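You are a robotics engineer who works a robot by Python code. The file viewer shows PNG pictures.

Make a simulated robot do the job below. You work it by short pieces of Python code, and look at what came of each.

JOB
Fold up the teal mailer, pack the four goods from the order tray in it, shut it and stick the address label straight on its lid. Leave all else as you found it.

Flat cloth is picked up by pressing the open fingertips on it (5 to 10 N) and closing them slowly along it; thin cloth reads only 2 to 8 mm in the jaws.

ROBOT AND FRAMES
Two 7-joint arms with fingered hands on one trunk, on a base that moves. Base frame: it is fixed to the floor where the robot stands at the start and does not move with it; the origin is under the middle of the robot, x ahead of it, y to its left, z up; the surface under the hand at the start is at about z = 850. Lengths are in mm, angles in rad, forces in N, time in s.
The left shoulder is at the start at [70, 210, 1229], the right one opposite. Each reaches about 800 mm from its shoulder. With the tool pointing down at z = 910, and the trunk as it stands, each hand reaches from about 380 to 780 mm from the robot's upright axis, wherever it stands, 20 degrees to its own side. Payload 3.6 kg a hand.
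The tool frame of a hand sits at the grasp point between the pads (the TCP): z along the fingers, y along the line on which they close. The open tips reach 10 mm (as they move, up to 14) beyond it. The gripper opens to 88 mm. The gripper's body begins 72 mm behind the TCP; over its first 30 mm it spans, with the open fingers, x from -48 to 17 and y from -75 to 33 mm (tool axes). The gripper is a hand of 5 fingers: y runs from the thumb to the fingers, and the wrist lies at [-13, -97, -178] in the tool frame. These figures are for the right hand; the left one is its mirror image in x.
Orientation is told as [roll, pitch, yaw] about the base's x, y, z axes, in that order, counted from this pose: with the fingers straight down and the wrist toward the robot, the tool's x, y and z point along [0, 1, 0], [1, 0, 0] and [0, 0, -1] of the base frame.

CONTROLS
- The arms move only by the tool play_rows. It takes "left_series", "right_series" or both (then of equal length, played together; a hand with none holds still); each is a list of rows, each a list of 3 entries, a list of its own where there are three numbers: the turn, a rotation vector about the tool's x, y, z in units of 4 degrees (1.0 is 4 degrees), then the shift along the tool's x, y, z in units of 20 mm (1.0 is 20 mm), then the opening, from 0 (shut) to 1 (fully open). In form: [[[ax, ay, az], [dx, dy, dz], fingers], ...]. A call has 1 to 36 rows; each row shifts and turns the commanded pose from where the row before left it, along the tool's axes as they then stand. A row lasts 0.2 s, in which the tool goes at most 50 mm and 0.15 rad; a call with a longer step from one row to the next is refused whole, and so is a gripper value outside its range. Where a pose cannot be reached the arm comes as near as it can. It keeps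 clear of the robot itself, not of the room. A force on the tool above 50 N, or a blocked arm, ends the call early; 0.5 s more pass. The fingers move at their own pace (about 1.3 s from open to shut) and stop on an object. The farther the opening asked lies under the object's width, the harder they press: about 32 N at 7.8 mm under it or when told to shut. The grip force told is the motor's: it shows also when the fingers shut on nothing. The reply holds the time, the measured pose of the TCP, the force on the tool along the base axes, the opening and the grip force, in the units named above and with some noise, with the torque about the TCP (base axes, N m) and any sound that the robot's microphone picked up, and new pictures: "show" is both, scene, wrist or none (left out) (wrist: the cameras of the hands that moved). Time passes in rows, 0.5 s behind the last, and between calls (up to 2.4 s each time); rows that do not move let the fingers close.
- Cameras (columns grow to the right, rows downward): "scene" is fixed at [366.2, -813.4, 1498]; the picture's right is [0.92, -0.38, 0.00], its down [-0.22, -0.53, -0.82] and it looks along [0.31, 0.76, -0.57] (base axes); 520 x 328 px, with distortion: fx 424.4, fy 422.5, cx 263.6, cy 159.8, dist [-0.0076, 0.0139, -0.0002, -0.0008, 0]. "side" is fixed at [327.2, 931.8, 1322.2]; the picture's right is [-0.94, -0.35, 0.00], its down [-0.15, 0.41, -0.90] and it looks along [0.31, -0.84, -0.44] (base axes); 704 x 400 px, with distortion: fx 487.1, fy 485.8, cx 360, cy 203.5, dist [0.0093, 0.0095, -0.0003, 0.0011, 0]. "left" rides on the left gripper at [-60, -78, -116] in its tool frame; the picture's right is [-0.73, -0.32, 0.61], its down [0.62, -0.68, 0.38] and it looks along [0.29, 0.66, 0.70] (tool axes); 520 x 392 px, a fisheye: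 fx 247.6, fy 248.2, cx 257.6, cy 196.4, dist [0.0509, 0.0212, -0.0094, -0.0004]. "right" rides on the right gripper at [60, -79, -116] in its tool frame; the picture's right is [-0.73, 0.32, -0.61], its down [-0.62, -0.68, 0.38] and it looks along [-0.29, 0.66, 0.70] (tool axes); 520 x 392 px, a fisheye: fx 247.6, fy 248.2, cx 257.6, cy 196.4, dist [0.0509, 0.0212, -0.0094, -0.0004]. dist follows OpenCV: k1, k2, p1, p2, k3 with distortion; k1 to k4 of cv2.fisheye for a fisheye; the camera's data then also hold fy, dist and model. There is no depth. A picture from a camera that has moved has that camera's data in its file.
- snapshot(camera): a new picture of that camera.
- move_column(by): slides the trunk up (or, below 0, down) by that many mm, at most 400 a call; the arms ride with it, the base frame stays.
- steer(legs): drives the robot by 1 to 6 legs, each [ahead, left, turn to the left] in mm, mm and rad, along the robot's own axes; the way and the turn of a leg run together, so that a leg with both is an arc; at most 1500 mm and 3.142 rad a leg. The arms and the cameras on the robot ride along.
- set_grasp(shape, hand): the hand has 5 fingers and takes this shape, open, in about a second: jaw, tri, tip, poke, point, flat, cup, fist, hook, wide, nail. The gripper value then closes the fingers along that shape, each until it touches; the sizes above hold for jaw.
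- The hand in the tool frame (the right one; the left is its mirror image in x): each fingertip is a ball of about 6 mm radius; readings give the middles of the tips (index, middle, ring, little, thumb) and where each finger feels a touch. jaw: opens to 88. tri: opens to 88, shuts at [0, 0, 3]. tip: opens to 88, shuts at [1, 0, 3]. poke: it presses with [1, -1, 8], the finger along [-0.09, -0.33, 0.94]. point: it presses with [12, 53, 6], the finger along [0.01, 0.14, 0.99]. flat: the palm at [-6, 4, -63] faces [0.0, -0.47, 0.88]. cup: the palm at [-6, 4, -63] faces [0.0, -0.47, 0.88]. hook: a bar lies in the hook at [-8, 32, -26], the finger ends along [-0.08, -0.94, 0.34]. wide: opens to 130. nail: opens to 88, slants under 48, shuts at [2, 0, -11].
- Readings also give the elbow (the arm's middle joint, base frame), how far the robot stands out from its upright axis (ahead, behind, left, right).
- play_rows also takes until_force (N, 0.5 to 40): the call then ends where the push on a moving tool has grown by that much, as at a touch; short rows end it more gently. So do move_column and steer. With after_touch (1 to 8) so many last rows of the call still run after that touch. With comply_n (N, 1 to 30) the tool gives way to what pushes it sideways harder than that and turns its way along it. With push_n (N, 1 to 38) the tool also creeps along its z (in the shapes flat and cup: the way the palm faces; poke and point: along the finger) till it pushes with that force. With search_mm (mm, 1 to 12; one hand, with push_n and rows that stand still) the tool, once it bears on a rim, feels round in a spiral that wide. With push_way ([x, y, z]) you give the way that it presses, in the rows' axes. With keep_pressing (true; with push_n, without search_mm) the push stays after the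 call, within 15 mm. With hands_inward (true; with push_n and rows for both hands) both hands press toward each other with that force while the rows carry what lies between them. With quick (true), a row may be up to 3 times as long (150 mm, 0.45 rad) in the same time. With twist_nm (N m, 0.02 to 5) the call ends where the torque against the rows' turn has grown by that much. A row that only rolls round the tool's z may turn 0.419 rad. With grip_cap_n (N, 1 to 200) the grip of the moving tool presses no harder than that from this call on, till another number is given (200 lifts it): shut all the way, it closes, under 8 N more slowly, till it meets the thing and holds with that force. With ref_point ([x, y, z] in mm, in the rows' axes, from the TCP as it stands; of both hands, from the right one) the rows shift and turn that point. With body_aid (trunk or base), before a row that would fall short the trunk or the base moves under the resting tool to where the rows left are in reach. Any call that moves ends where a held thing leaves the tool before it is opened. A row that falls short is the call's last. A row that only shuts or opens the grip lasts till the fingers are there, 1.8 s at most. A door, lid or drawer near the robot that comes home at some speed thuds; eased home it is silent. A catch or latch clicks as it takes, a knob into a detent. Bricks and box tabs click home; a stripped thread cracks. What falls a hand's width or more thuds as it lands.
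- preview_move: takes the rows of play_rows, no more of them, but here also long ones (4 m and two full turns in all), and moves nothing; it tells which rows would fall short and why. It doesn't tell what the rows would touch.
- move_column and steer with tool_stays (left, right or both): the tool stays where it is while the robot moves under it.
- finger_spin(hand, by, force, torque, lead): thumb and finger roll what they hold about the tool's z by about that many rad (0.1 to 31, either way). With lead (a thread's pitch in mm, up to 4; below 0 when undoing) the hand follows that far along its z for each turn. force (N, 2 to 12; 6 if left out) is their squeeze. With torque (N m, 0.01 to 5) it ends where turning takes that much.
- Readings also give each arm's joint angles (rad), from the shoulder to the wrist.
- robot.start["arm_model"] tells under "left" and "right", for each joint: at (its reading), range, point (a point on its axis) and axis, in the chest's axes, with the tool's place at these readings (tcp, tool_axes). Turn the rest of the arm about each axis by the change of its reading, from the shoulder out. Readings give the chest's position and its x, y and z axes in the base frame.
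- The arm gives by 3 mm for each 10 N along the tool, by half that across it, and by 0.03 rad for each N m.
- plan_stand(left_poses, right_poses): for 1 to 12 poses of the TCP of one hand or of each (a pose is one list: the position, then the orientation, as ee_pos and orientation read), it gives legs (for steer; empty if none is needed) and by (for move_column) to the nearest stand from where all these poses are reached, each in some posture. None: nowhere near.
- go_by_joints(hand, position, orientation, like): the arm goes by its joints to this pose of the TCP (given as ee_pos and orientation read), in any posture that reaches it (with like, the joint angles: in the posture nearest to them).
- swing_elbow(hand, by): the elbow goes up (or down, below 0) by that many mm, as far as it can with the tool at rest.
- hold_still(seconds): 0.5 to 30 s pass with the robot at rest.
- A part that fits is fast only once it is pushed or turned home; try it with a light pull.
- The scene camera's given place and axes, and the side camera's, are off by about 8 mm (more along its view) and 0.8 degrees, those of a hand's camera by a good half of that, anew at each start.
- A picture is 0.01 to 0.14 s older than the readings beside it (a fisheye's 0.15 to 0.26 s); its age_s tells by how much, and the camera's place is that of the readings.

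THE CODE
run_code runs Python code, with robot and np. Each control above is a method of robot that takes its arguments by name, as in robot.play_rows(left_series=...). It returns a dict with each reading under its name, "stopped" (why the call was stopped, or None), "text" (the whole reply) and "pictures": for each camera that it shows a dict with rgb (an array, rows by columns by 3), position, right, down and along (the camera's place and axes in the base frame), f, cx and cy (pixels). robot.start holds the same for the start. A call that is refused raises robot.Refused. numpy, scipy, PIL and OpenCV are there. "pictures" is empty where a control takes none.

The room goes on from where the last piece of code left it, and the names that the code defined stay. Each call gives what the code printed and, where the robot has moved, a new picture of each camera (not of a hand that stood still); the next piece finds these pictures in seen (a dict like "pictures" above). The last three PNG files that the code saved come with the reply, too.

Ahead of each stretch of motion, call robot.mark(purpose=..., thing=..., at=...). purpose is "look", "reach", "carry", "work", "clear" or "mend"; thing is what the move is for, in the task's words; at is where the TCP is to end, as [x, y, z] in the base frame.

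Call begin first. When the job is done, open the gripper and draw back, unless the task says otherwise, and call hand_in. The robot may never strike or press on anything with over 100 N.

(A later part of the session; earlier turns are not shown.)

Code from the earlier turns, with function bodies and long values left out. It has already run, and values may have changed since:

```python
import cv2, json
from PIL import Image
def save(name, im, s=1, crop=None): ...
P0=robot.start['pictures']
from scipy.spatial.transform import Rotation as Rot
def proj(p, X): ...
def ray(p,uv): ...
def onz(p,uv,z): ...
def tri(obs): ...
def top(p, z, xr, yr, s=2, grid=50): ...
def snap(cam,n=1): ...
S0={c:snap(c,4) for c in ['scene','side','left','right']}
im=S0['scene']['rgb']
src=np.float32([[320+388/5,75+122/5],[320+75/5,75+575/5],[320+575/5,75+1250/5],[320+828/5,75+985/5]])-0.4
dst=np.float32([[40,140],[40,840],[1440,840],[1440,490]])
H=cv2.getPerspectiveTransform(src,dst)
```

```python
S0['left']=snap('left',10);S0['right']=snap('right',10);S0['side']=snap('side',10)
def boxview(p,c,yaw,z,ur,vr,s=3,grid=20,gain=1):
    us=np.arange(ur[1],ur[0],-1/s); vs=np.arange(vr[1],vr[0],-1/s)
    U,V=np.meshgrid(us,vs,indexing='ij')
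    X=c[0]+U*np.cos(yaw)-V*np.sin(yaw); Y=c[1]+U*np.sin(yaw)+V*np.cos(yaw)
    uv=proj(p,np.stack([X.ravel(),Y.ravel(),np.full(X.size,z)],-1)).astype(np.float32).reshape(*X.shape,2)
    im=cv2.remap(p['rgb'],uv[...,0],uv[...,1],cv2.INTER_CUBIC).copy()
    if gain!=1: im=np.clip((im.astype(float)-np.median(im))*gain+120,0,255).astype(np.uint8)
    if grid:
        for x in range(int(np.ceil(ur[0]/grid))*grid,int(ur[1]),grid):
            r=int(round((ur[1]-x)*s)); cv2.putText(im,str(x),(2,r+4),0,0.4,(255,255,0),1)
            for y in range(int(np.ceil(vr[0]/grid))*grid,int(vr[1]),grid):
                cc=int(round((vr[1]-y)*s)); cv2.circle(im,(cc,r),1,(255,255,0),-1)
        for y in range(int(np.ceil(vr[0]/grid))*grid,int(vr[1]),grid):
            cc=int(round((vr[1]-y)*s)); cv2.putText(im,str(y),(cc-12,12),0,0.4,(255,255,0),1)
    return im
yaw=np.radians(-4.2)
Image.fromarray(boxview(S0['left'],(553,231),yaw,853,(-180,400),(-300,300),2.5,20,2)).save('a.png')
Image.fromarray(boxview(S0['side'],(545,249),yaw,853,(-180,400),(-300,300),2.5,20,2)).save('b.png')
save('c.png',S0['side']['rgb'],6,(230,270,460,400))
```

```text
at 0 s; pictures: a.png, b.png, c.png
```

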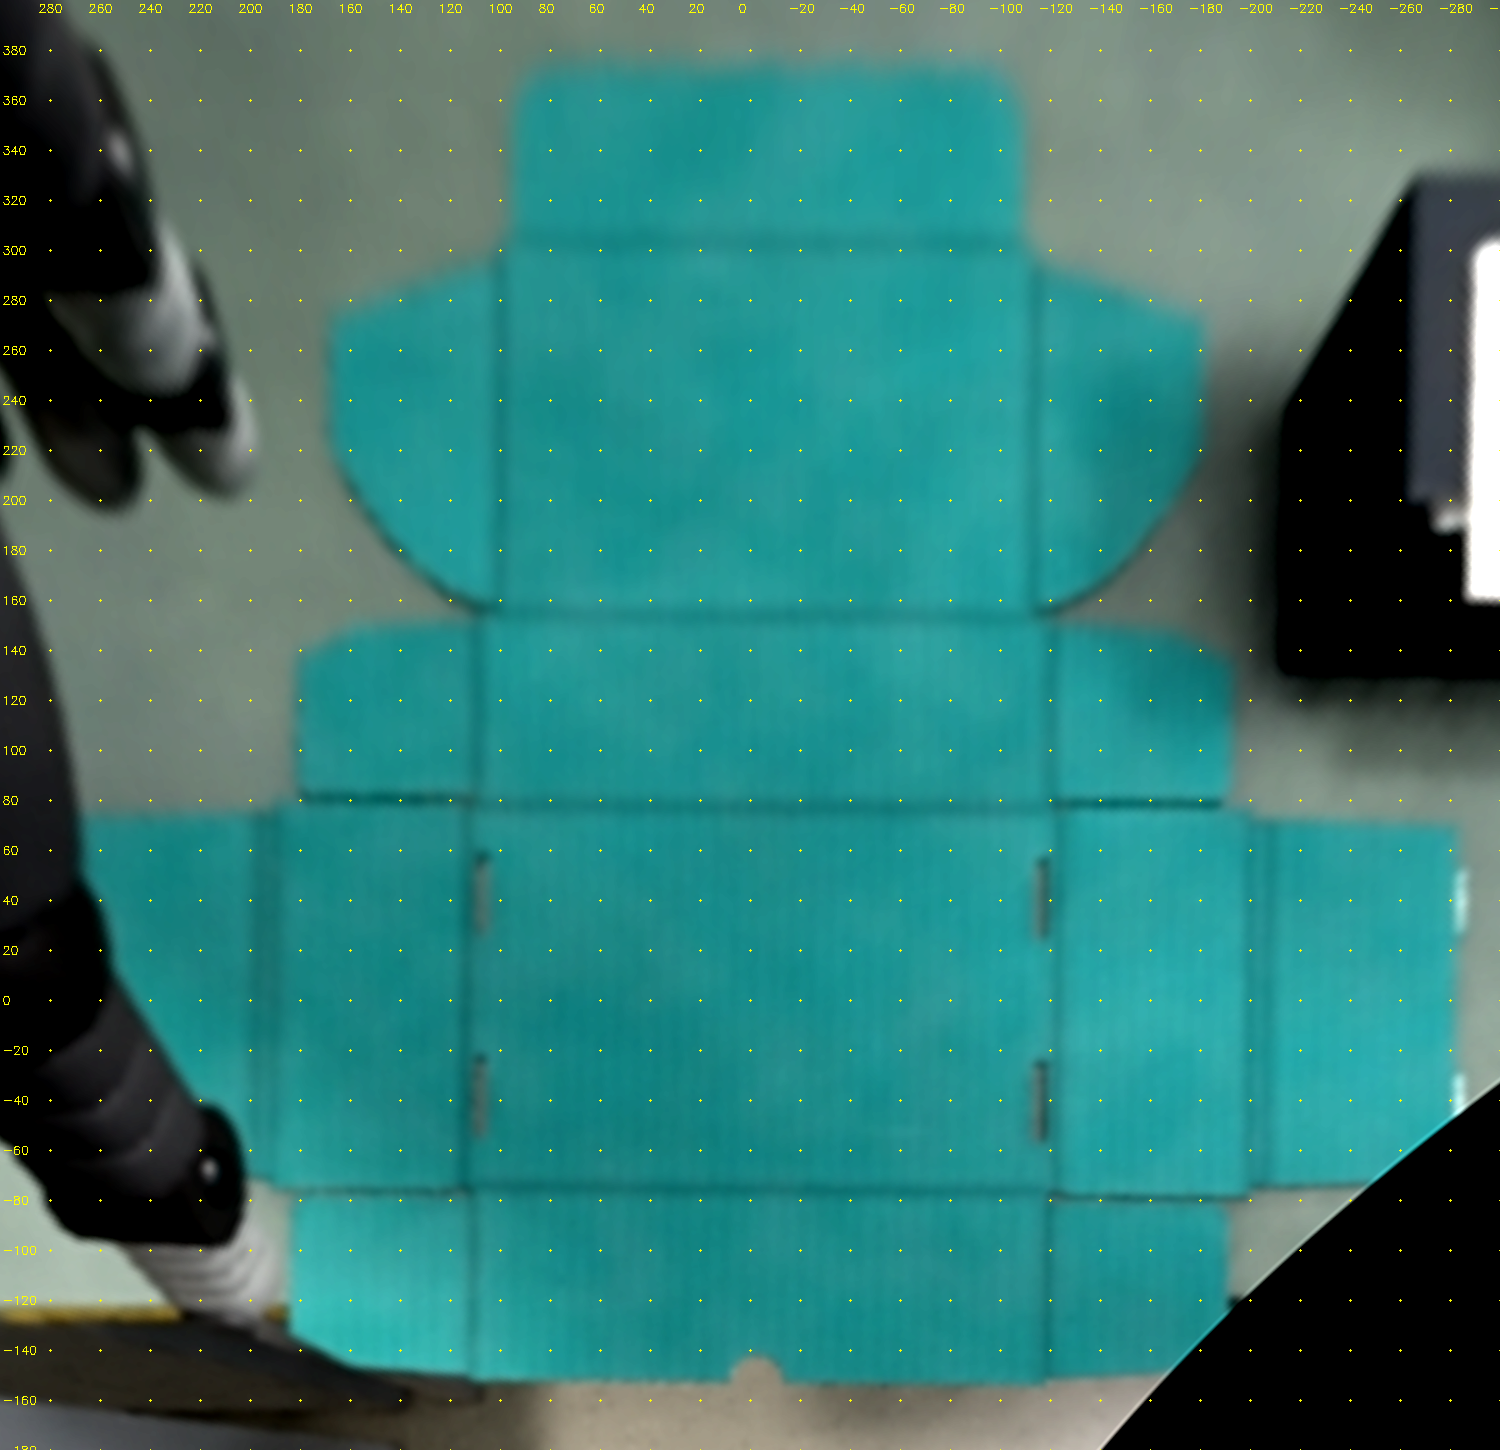

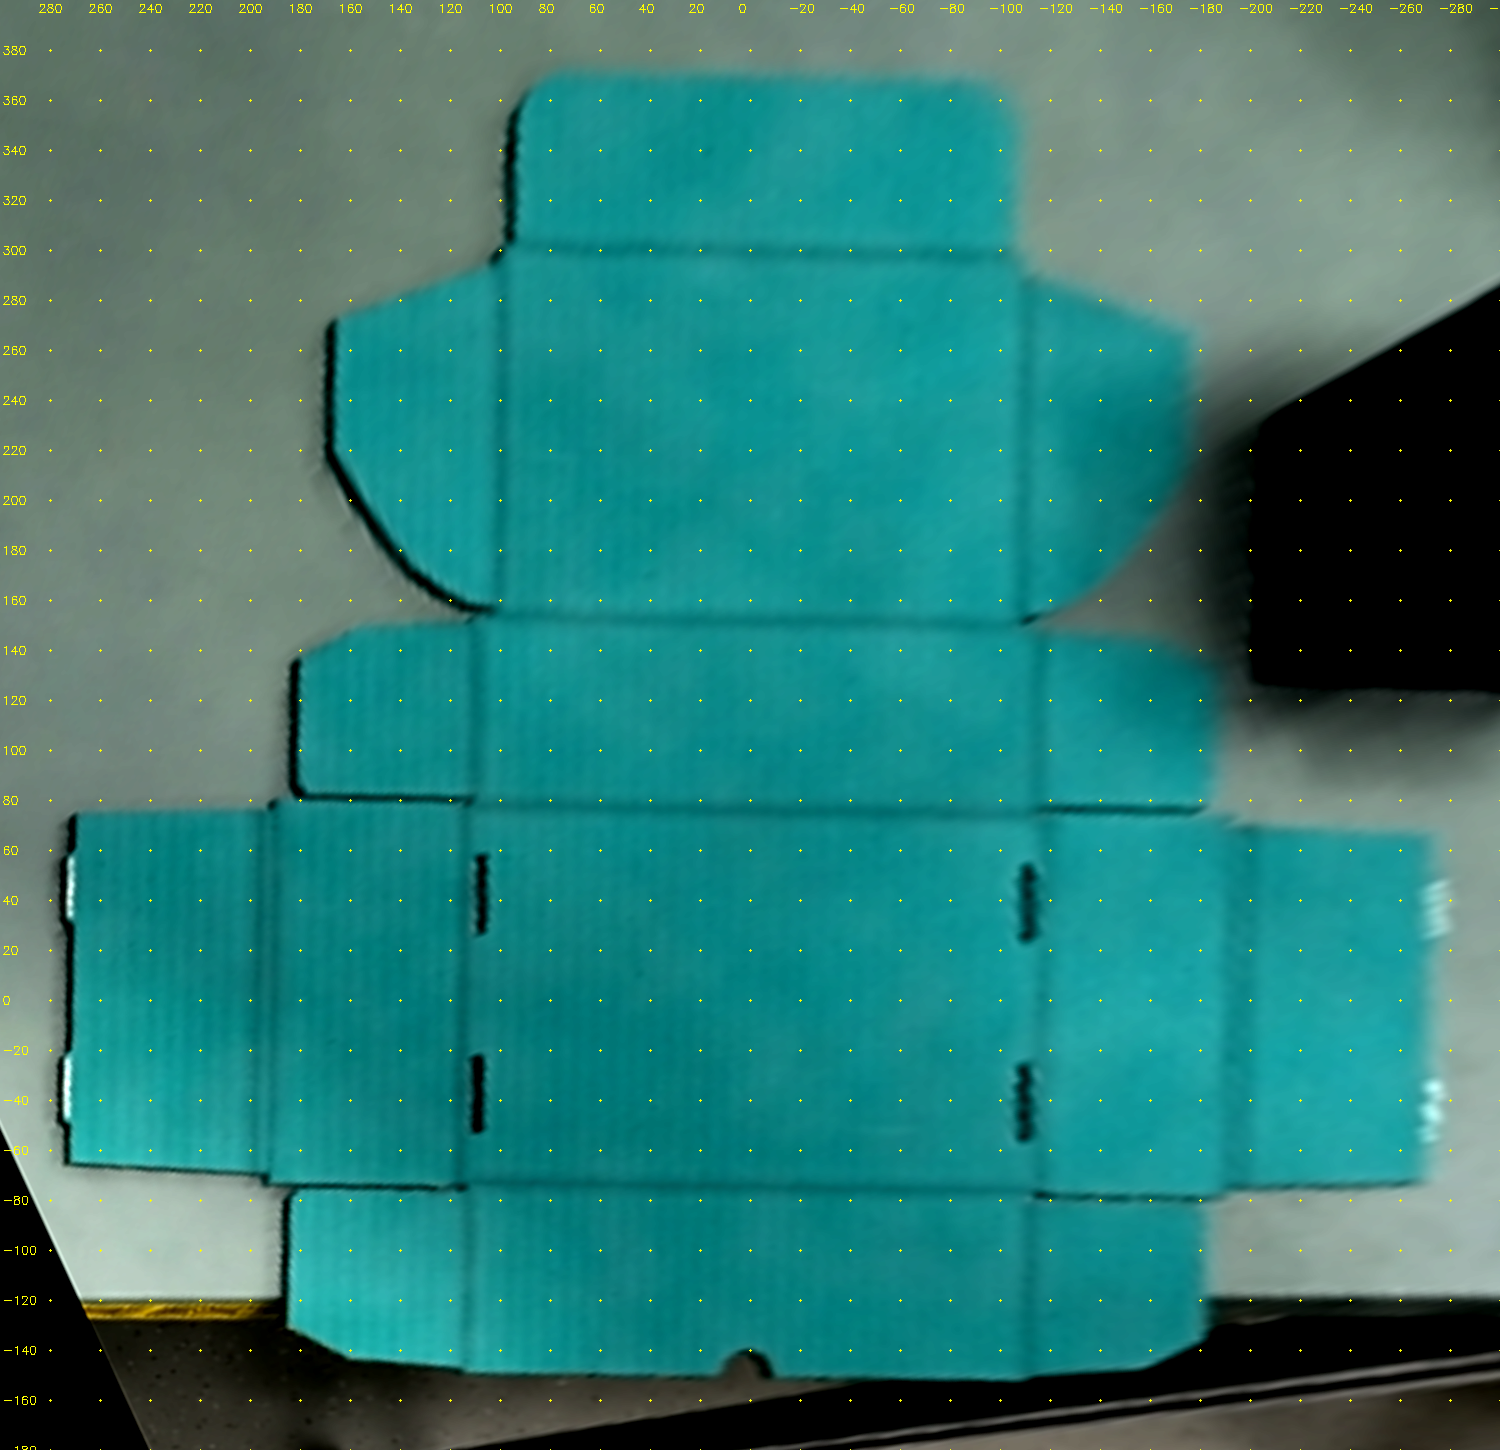

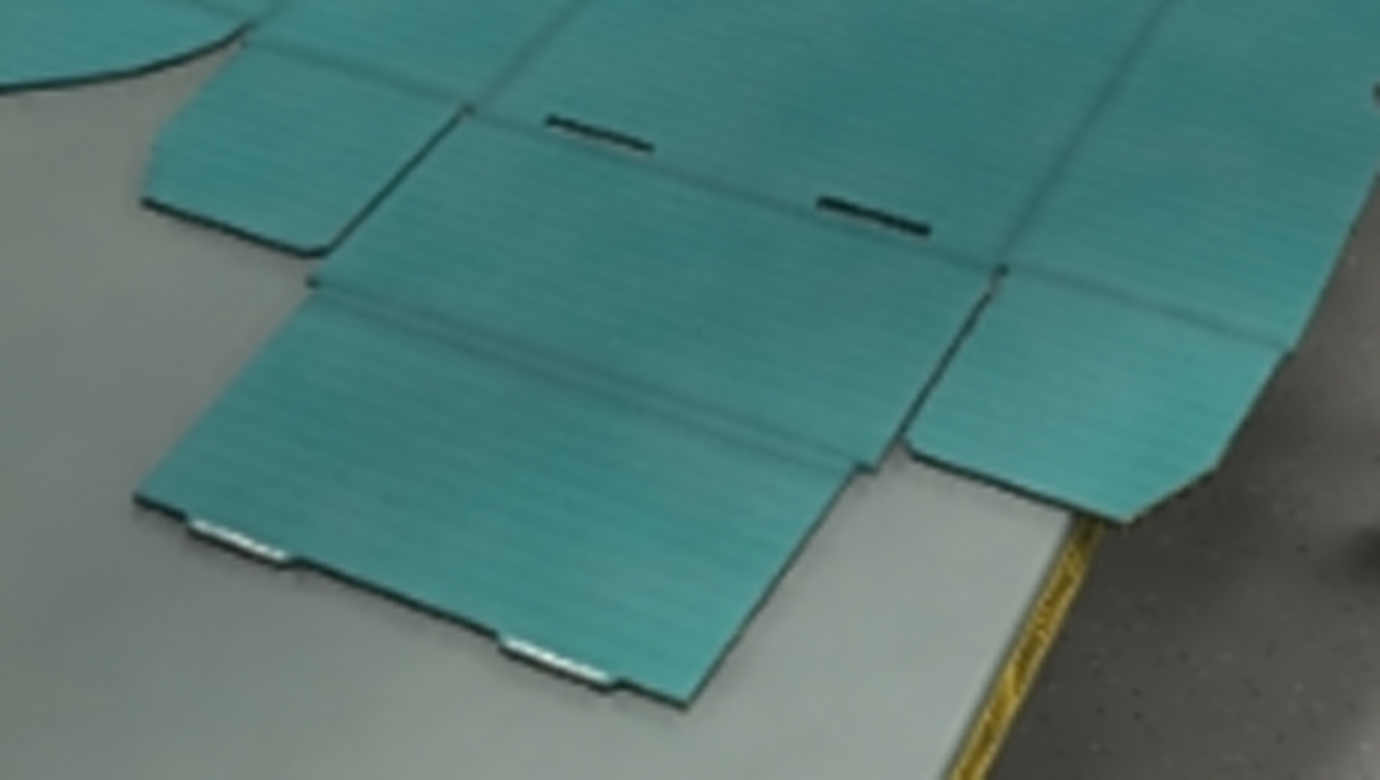

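```python
from scipy.optimize import least_squares
R0=np.array([[0,1,0],[1,0,0],[0,0,-1.]]).T
def Rof(o): return Rot.from_euler('xyz',o).as_matrix()@R0
def Oof(R): return Rot.from_matrix(R@R0.T).as_euler('xyz')
def Rd(roll=0,pitch=0,yaw=0): return Rof(np.radians([roll,pitch,yaw]))
st=robot.start
def mark_im(p,pts,s,crop,col=(255,0,0)):
    im=cv2.resize(p['rgb'][crop[1]:crop[3],crop[0]:crop[2]],None,fx=s,fy=s,interpolation=cv2.INTER_CUBIC)
    if len(pts):
      for q in proj(p,pts):
        cv2.circle(im,(int((q[0]-crop[0]+.5)*s),int((q[1]-crop[1]+.5)*s)),3,col,-1)
    return im
def toolpts(st,h,extra=()):
    R=Rof(st[h+'_orientation']);t=np.array(st[h+'_ee_pos'])
    return np.array([t+R@np.array(f) for f in list(st[h+'_fingertips'])+list(extra)])
pts=toolpts(st,'right',[(0,0,0),(-13,-97,-178),(60,-79,-116),(-6,4,-63)])
Image.fromarray(mark_im(S0['scene'],pts,5,(100,0,300,170))).save('a.png')
Image.fromarray(mark_im(S0['side'],pts,6,(370,0,570,160))).save('b.png')
Image.fromarray(mark_im(S0['right'],pts[:6],4,(190,100,520,392))).save('c.png')
```

```text
at 0 s; pictures: a.png, b.png, c.png
```

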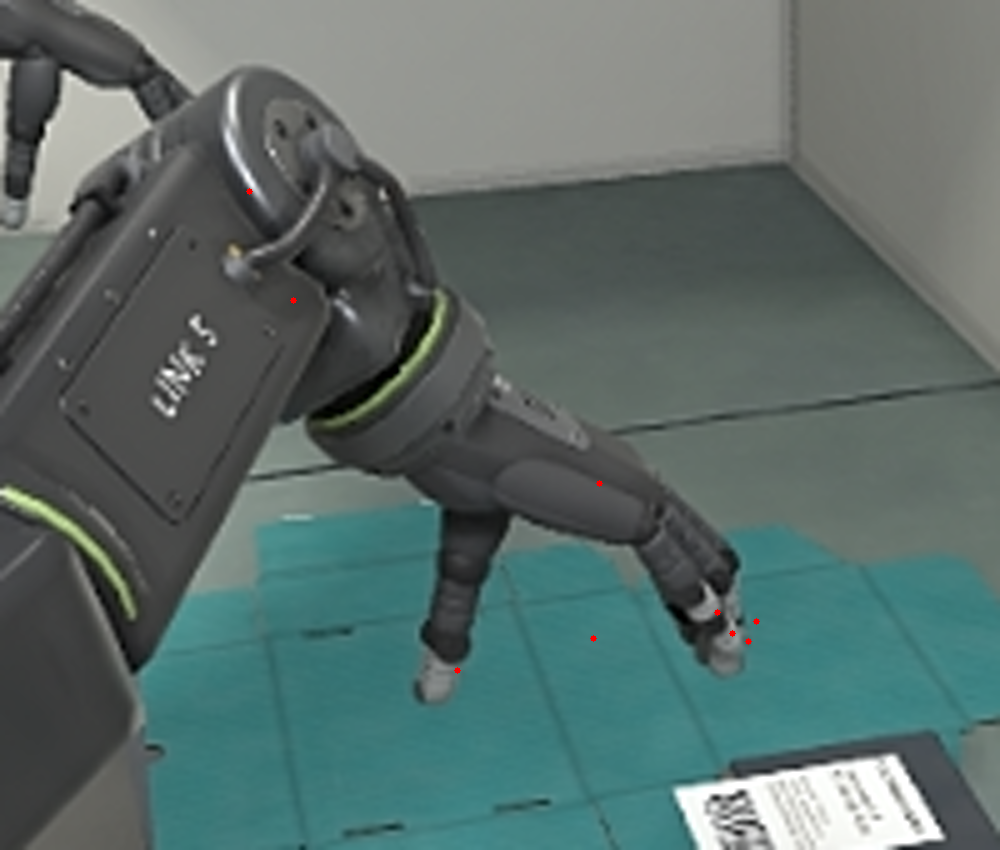

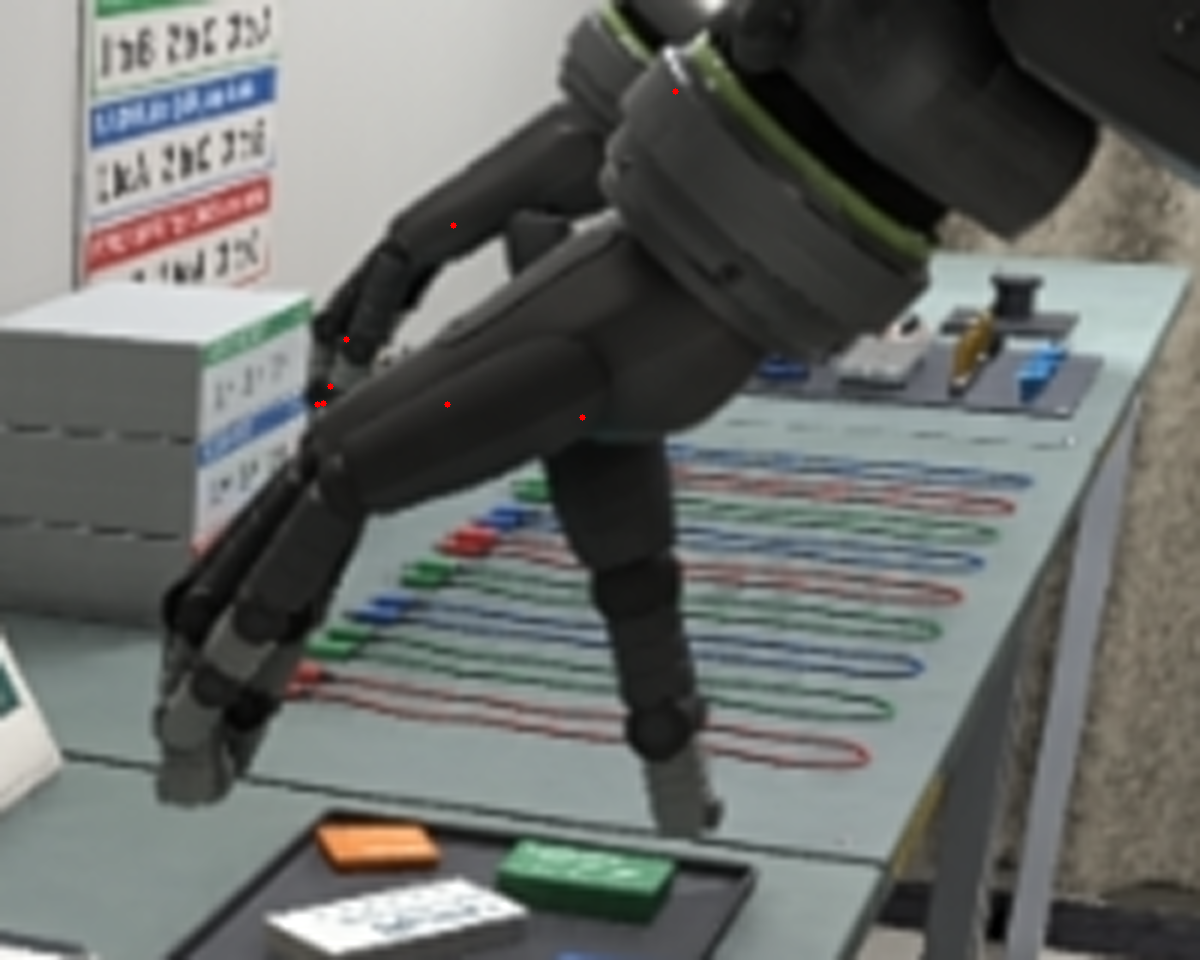

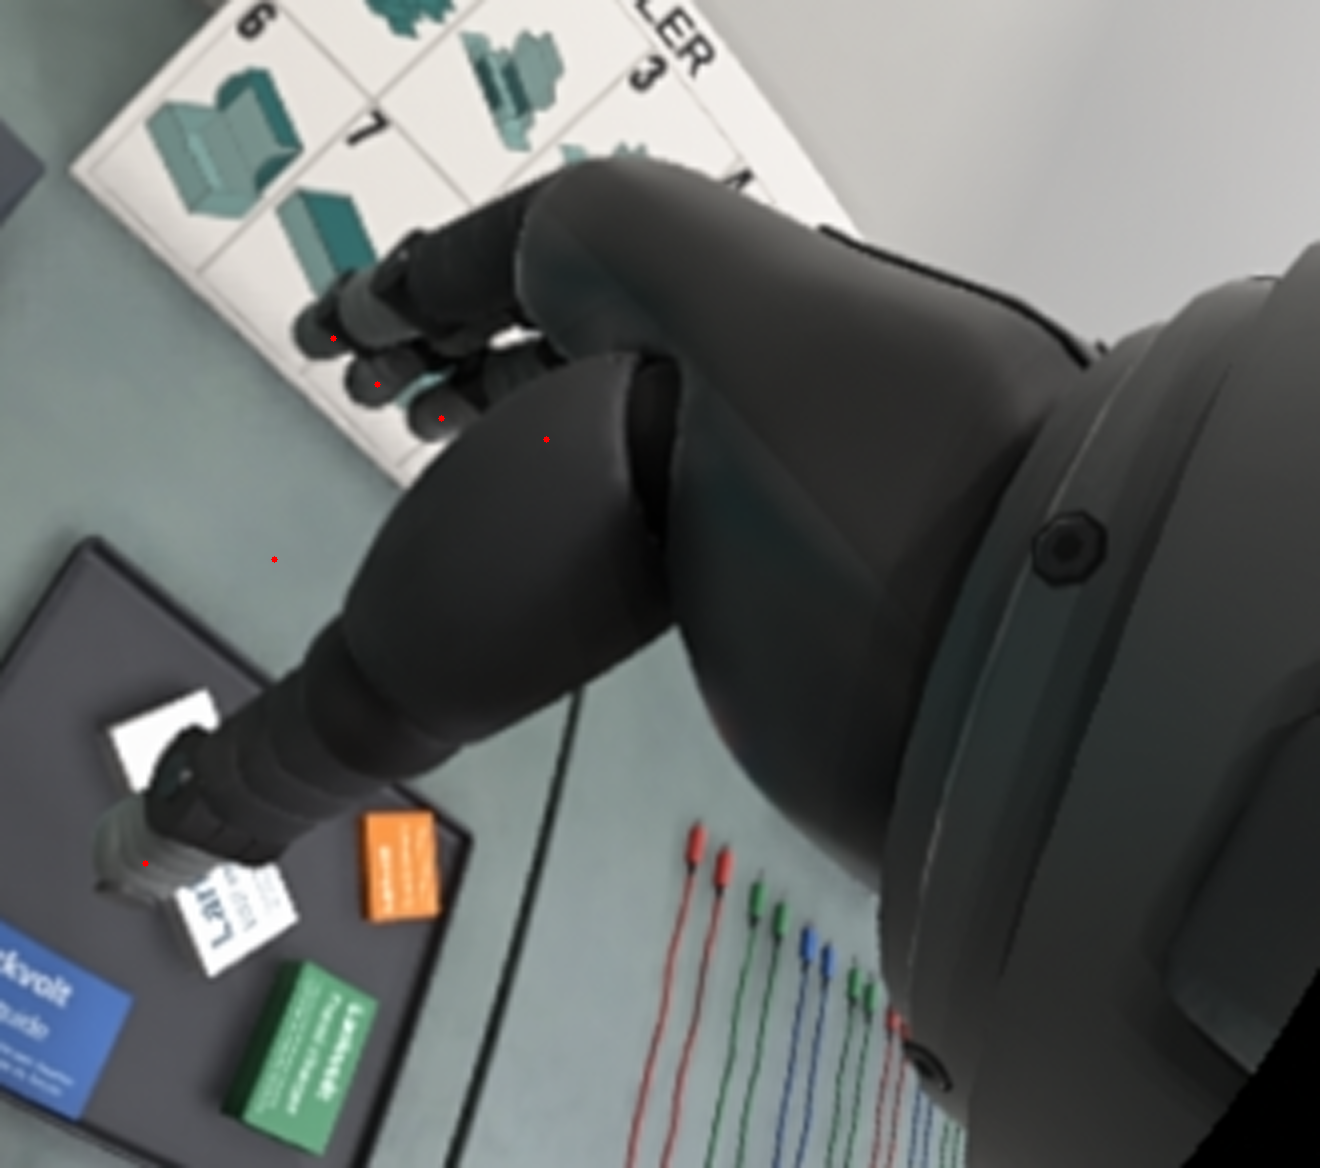

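```python
Image.fromarray(boxview(S0['right'],(550,237),yaw,853,(-180,400),(-300,300),2.5,20,2)).save('a.png')
Image.fromarray(boxview(S0['scene'],(540,225),yaw,853,(-180,400),(-300,300),2.5,20,2)).save('b.png')
```

```text
at 0 s; pictures: a.png, b.png
```

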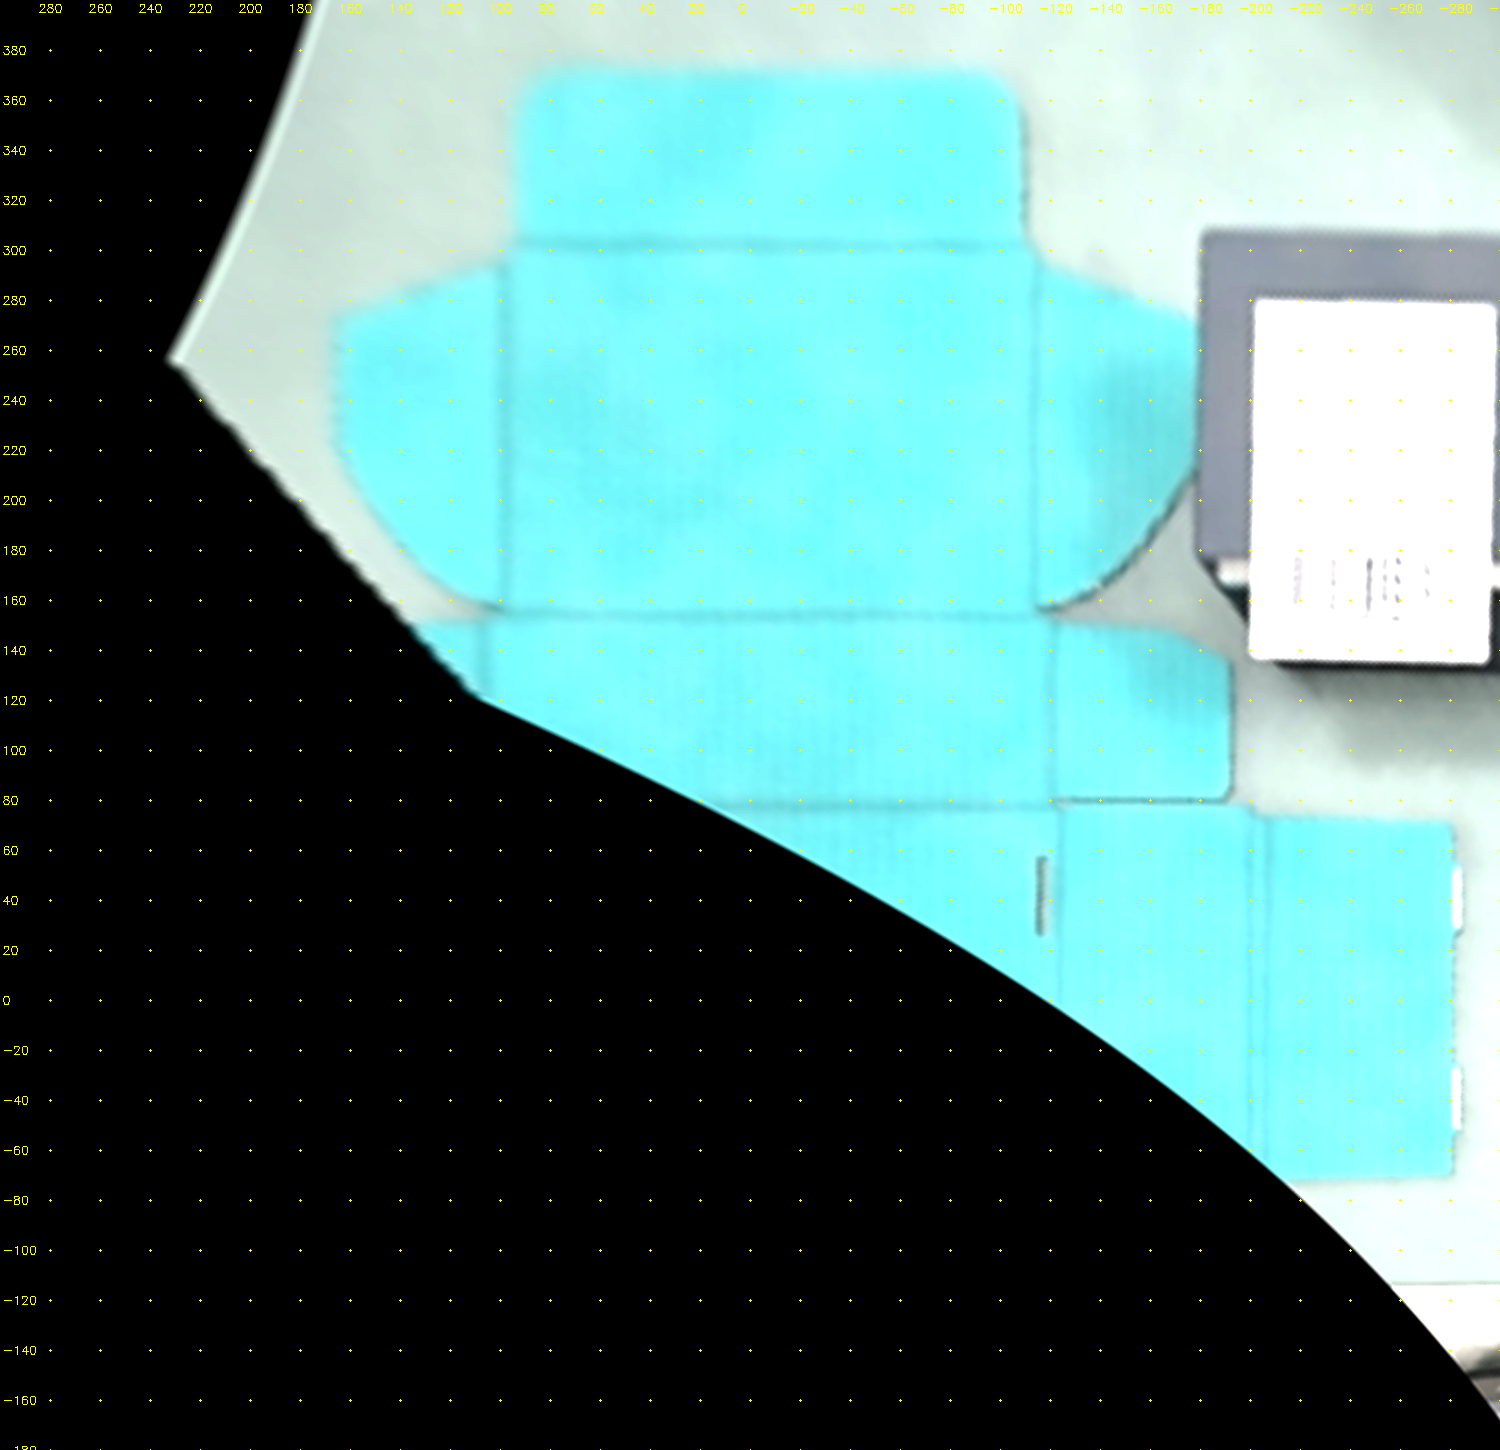

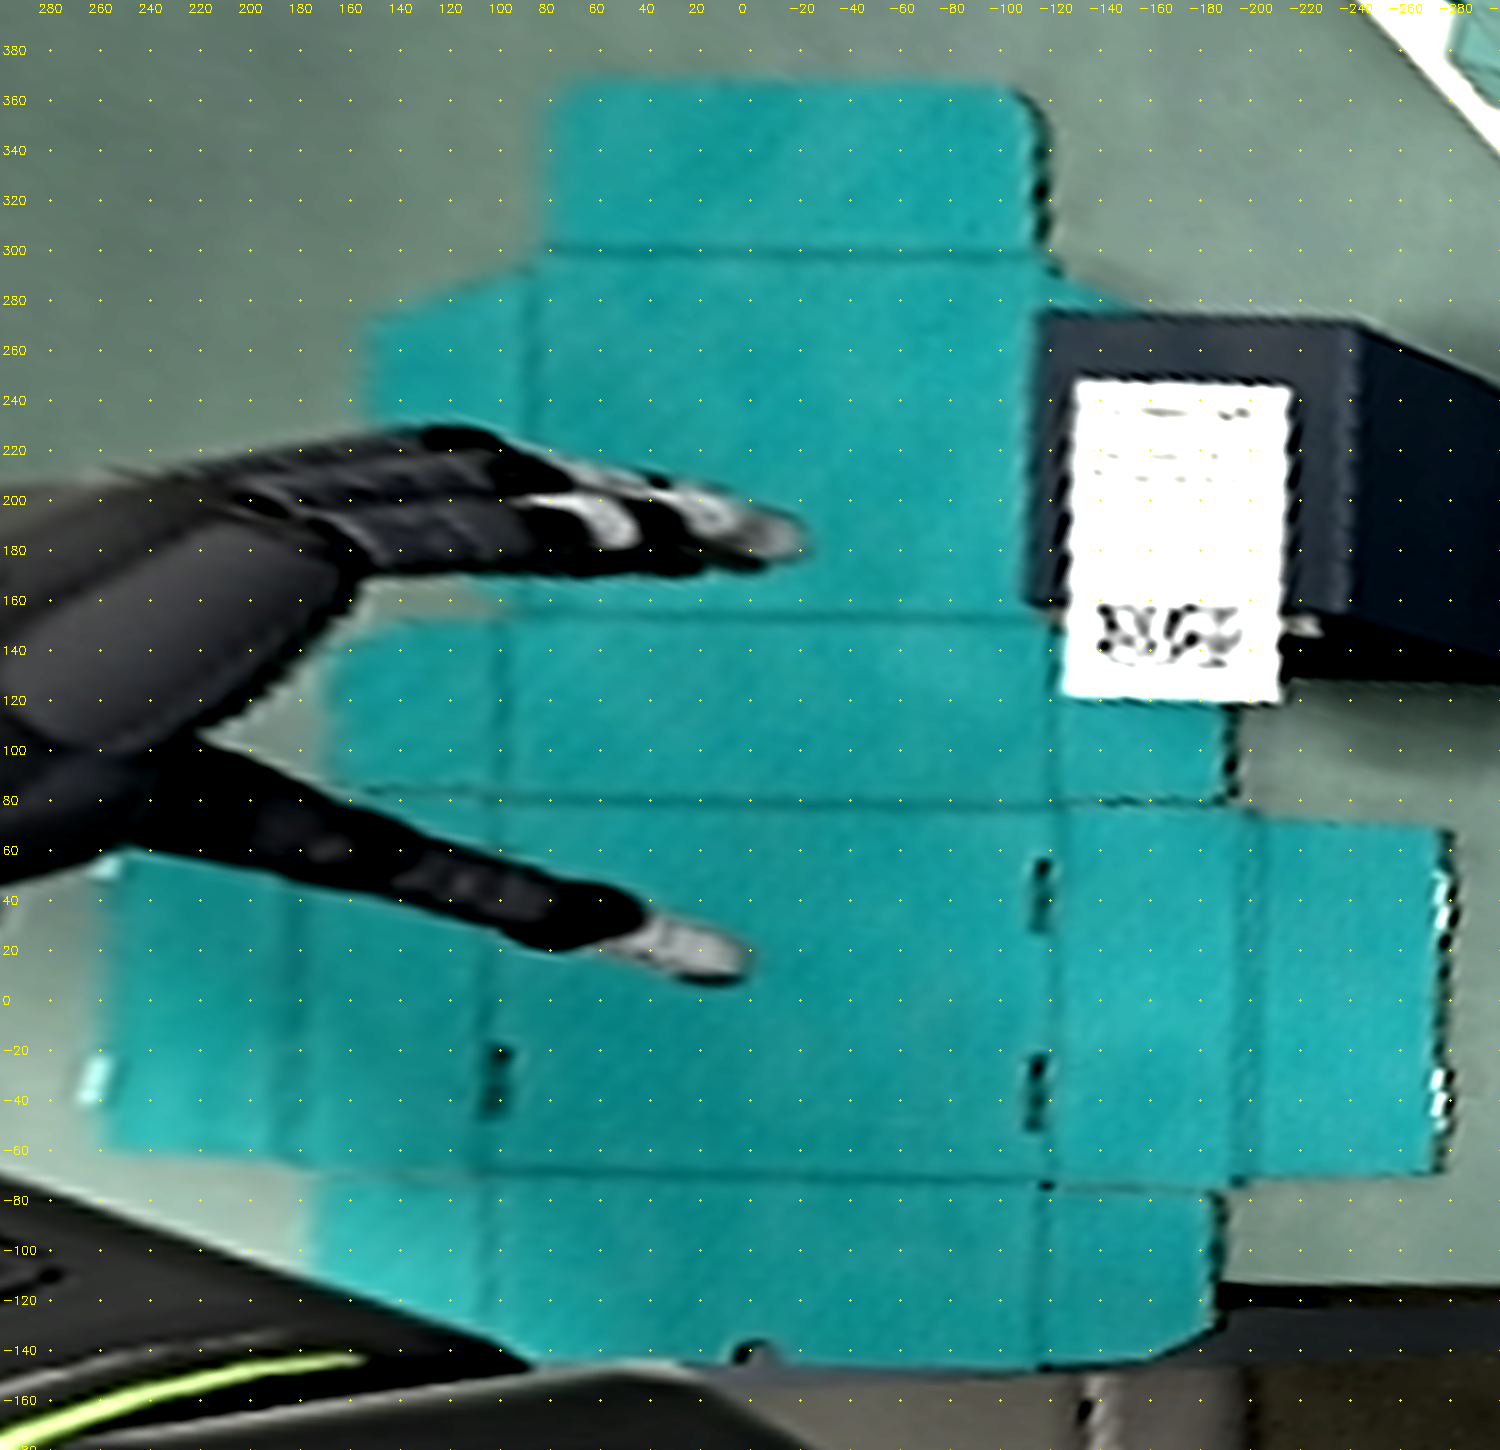

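```python
def bv2px(cam,c,cr):
    u=400-cr[1]/2.5; v=300-cr[0]/2.5
    X=[c[0]+u*np.cos(yaw)-v*np.sin(yaw),c[1]+u*np.sin(yaw)+v*np.cos(yaw),853]
    return proj(S0[cam],X)[0]
CC={'left':(553,231),'side':(545,249),'right':(550,237),'scene':(540,225)}
picks={'left':dict(sLB=(482,893),sLF=(479,1097),sRB=(1042,898),sRF=(1040,1102),notch=(756,1382),lidL=(503,613),lidR=(1031,617),tkL=(502,243),tkR=(1035,243),iRB=(1458,826),fL=(472,1380),fR=(1047,1383),cLB=(470,801),cLF=(466,1186),cRB=(1058,808),cRF=(1055,1191),laBR=None),
'side':dict(sLB=(482,894),sLF=(478,1093),sRB=(1028,902),sRF=(1023,1102),notch=(747,1378),lidL=(503,615),lidR=(1023,624),tkL=(503,246),tkR=(1026,258),iRB=(1432,835),iLB=(75,814),iLF=(69,1162),iRF=(1424,1180),fL=(468,1373),cLB=(468,803),cLF=(462,1183),cRB=(1044,817),cRF=(1038,1192)),
'right':dict(sRB=(1041,896),lidL=(507,616),lidR=(1034,615),tkL=(506,242),tkR=(1037,246),iRB=(1453,824),iRF=(1451,1174),cRB=(1059,807)),
'scene':dict(sLF=(496,1080),sRB=(1041,897),sRF=(1036,1094),lidR=None,tkL=(531,251),iRB=(1443,831),iRF=(1438,1171),fR=(1040,1370),cRB=(1061,806),cRF=(1054,1184),cLF=(478,1169),lidL=(527,612))}
OBS=[(c,n,bv2px(c,CC[c],q)) for c in picks for n,q in picks[c].items() if q]
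lab={'right':dict(lFL=(1250,658),lFR=(1489,663),lBL=(1255,297),lBR=(1496,302)),'scene':dict(lFL=(1061,696),lFR=(1281,704),lBL=(1077,379),lBR=(1291,386))}
LOBS=[(c,n,bv2px(c,CC[c],q)) for c in lab for n,q in lab[c].items()]
for n,q in dict(lFL=(800,257),lFR=(913,171),lBL=(638,164),lBR=(741,89)).items(): LOBS.append(('left',n,np.array(q)/4+[240,0]-.5))
for n,q in dict(lFL=(664,131),lFR=(703,94),lBL=(522,104),lBR=(570,71)).items(): LOBS.append(('side',n,np.array(q)/3+[160,130]-.5))
tr=toolpts(st,'right'); tl=toolpts(st,'left')
FOBS=[('scene',tr[4],(186.7,136.5)),('scene',tl[4],(102.1,42.3)),('side',tl[4],(482.8,134.5)),('right',tr[0],(270,182.3)),('right',tr[1],(282.5,194.3)),('right',tr[2],(298.5,202.8)),('right',tr[4],(223.3,314))]
def corr(p,c):
    q=dict(p); A=np.stack([p['right'],p['down'],p['along']],1)
    q['position']=p['position']+A@c[:3]; B=A@Rot.from_rotvec(c[3:]).as_matrix()
    q['right'],q['down'],q['along']=B.T; return q
cams=['scene','side','left','right']
def templ(d):
    su,sv,lu,lv,tu,fu,fv,iu,iv,cu,cv_=d
    return dict(sLB=(su,sv),sLF=(-su,sv),sRB=(su,-sv),sRF=(-su,-sv),notch=(-fu,0),lidL=(lu,lv),lidR=(lu,-lv),tkL=(tu,lv),tkR=(tu,-lv),iRB=(iu,-iv),iRF=(-iu,-iv),iLB=(iu,iv),iLF=(-iu,iv),fL=(-fu,fv),fR=(-fu,-fv),cLB=(cu,cv_),cLF=(-cu,cv_),cRB=(cu,-cv_),cRF=(-cu,-cv_))
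def res(x):
    C={c:corr(S0[c],x[6*i:6*i+6]) for i,c in enumerate(cams)}
    bx,by,bz,bw=x[24:28]; T=templ(x[28:39]); L=dict(zip(['lFL','lFR','lBL','lBR'],x[39:51].reshape(4,3)))
    r=[]
    for c,n,uv in OBS:
        u,v=T[n]; r+=list((proj(C[c],[bx+u*np.cos(bw)-v*np.sin(bw),by+u*np.sin(bw)+v*np.cos(bw),bz])[0]-uv)/0.4)
    for c,n,uv in LOBS: r+=list((proj(C[c],L[n])[0]-uv)/0.6)
    for c,X,uv in FOBS: r+=list((proj(C[c],X)[0]-uv)/(1.0 if c in('scene','side') else 2))
    for i,c in enumerate(cams):
        k=1 if i<2 else .55
        r+=list(x[6*i:6*i+3]/(np.array([5,5,9])*k))+list(x[6*i+3:6*i+6]/(np.radians(.5)*k))
    r.append((bz-852)/3)
    return np.array(r)
x0=np.r_[np.zeros(24),552,234,853,-.075,40,111,153,105,302,152,114,70,274,76.5,117, 640,-10,930,635,-90,930,760,0,930,755,-80,930]
sol=least_squares(res,x0,x_scale='jac',loss='soft_l1');x=sol.x
np.set_printoptions(precision=2,suppress=True,linewidth=150)
print(np.sqrt(np.mean(sol.fun**2)))
CAL={c:x[6*i:6*i+6].copy() for i,c in enumerate(cams)}
for c in cams: print(c,CAL[c][:3],np.degrees(CAL[c][3:]))
print(x[24:27],np.degrees(x[27]),x[28:39]);print(x[39:].reshape(4,3))
print(np.sqrt(np.diag(np.linalg.inv(sol.jac.T@sol.jac)))[24:39])
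print(sol.fun[-25-14:-25])
```

```text
0.615500144249396
scene [12.91 -0.91 -7.46] [ 0.48 -0.29 -0.44]
side [ 0.5  -7.43  8.01] [ 0.18 -0.08 -0.32]
left [-1.05  2.97  0.68] [-0.   -0.13  0.08]
right [ 1.69  1.24 -0.  ] [ 0.01 -0.12  0.18]
[551.88 230.33 854.5 ] -4.72994469965866 [ 40.23 111.08 151.92 105.95 300.29 153.02 114.12  69.76 275.49  76.23 117.16]
[[630.3   -1.47 927.07]
 [623.42 -78.45 926.89]
 [744.72 -12.93 927.77]
 [737.37 -89.83 927.89]]
[1.2  1.95 1.84 0.   0.35 0.66 0.99 0.65 1.78 0.91 0.82 0.47 1.41 0.49 0.68]
[ 0.06  0.82 -0.33 -0.38  0.47 -0.5   0.56  0.08 -0.14 -0.11 -0.11 -0.18  0.05 -0.39]
at 0 s; pictures: none, as the robot has not moved
```

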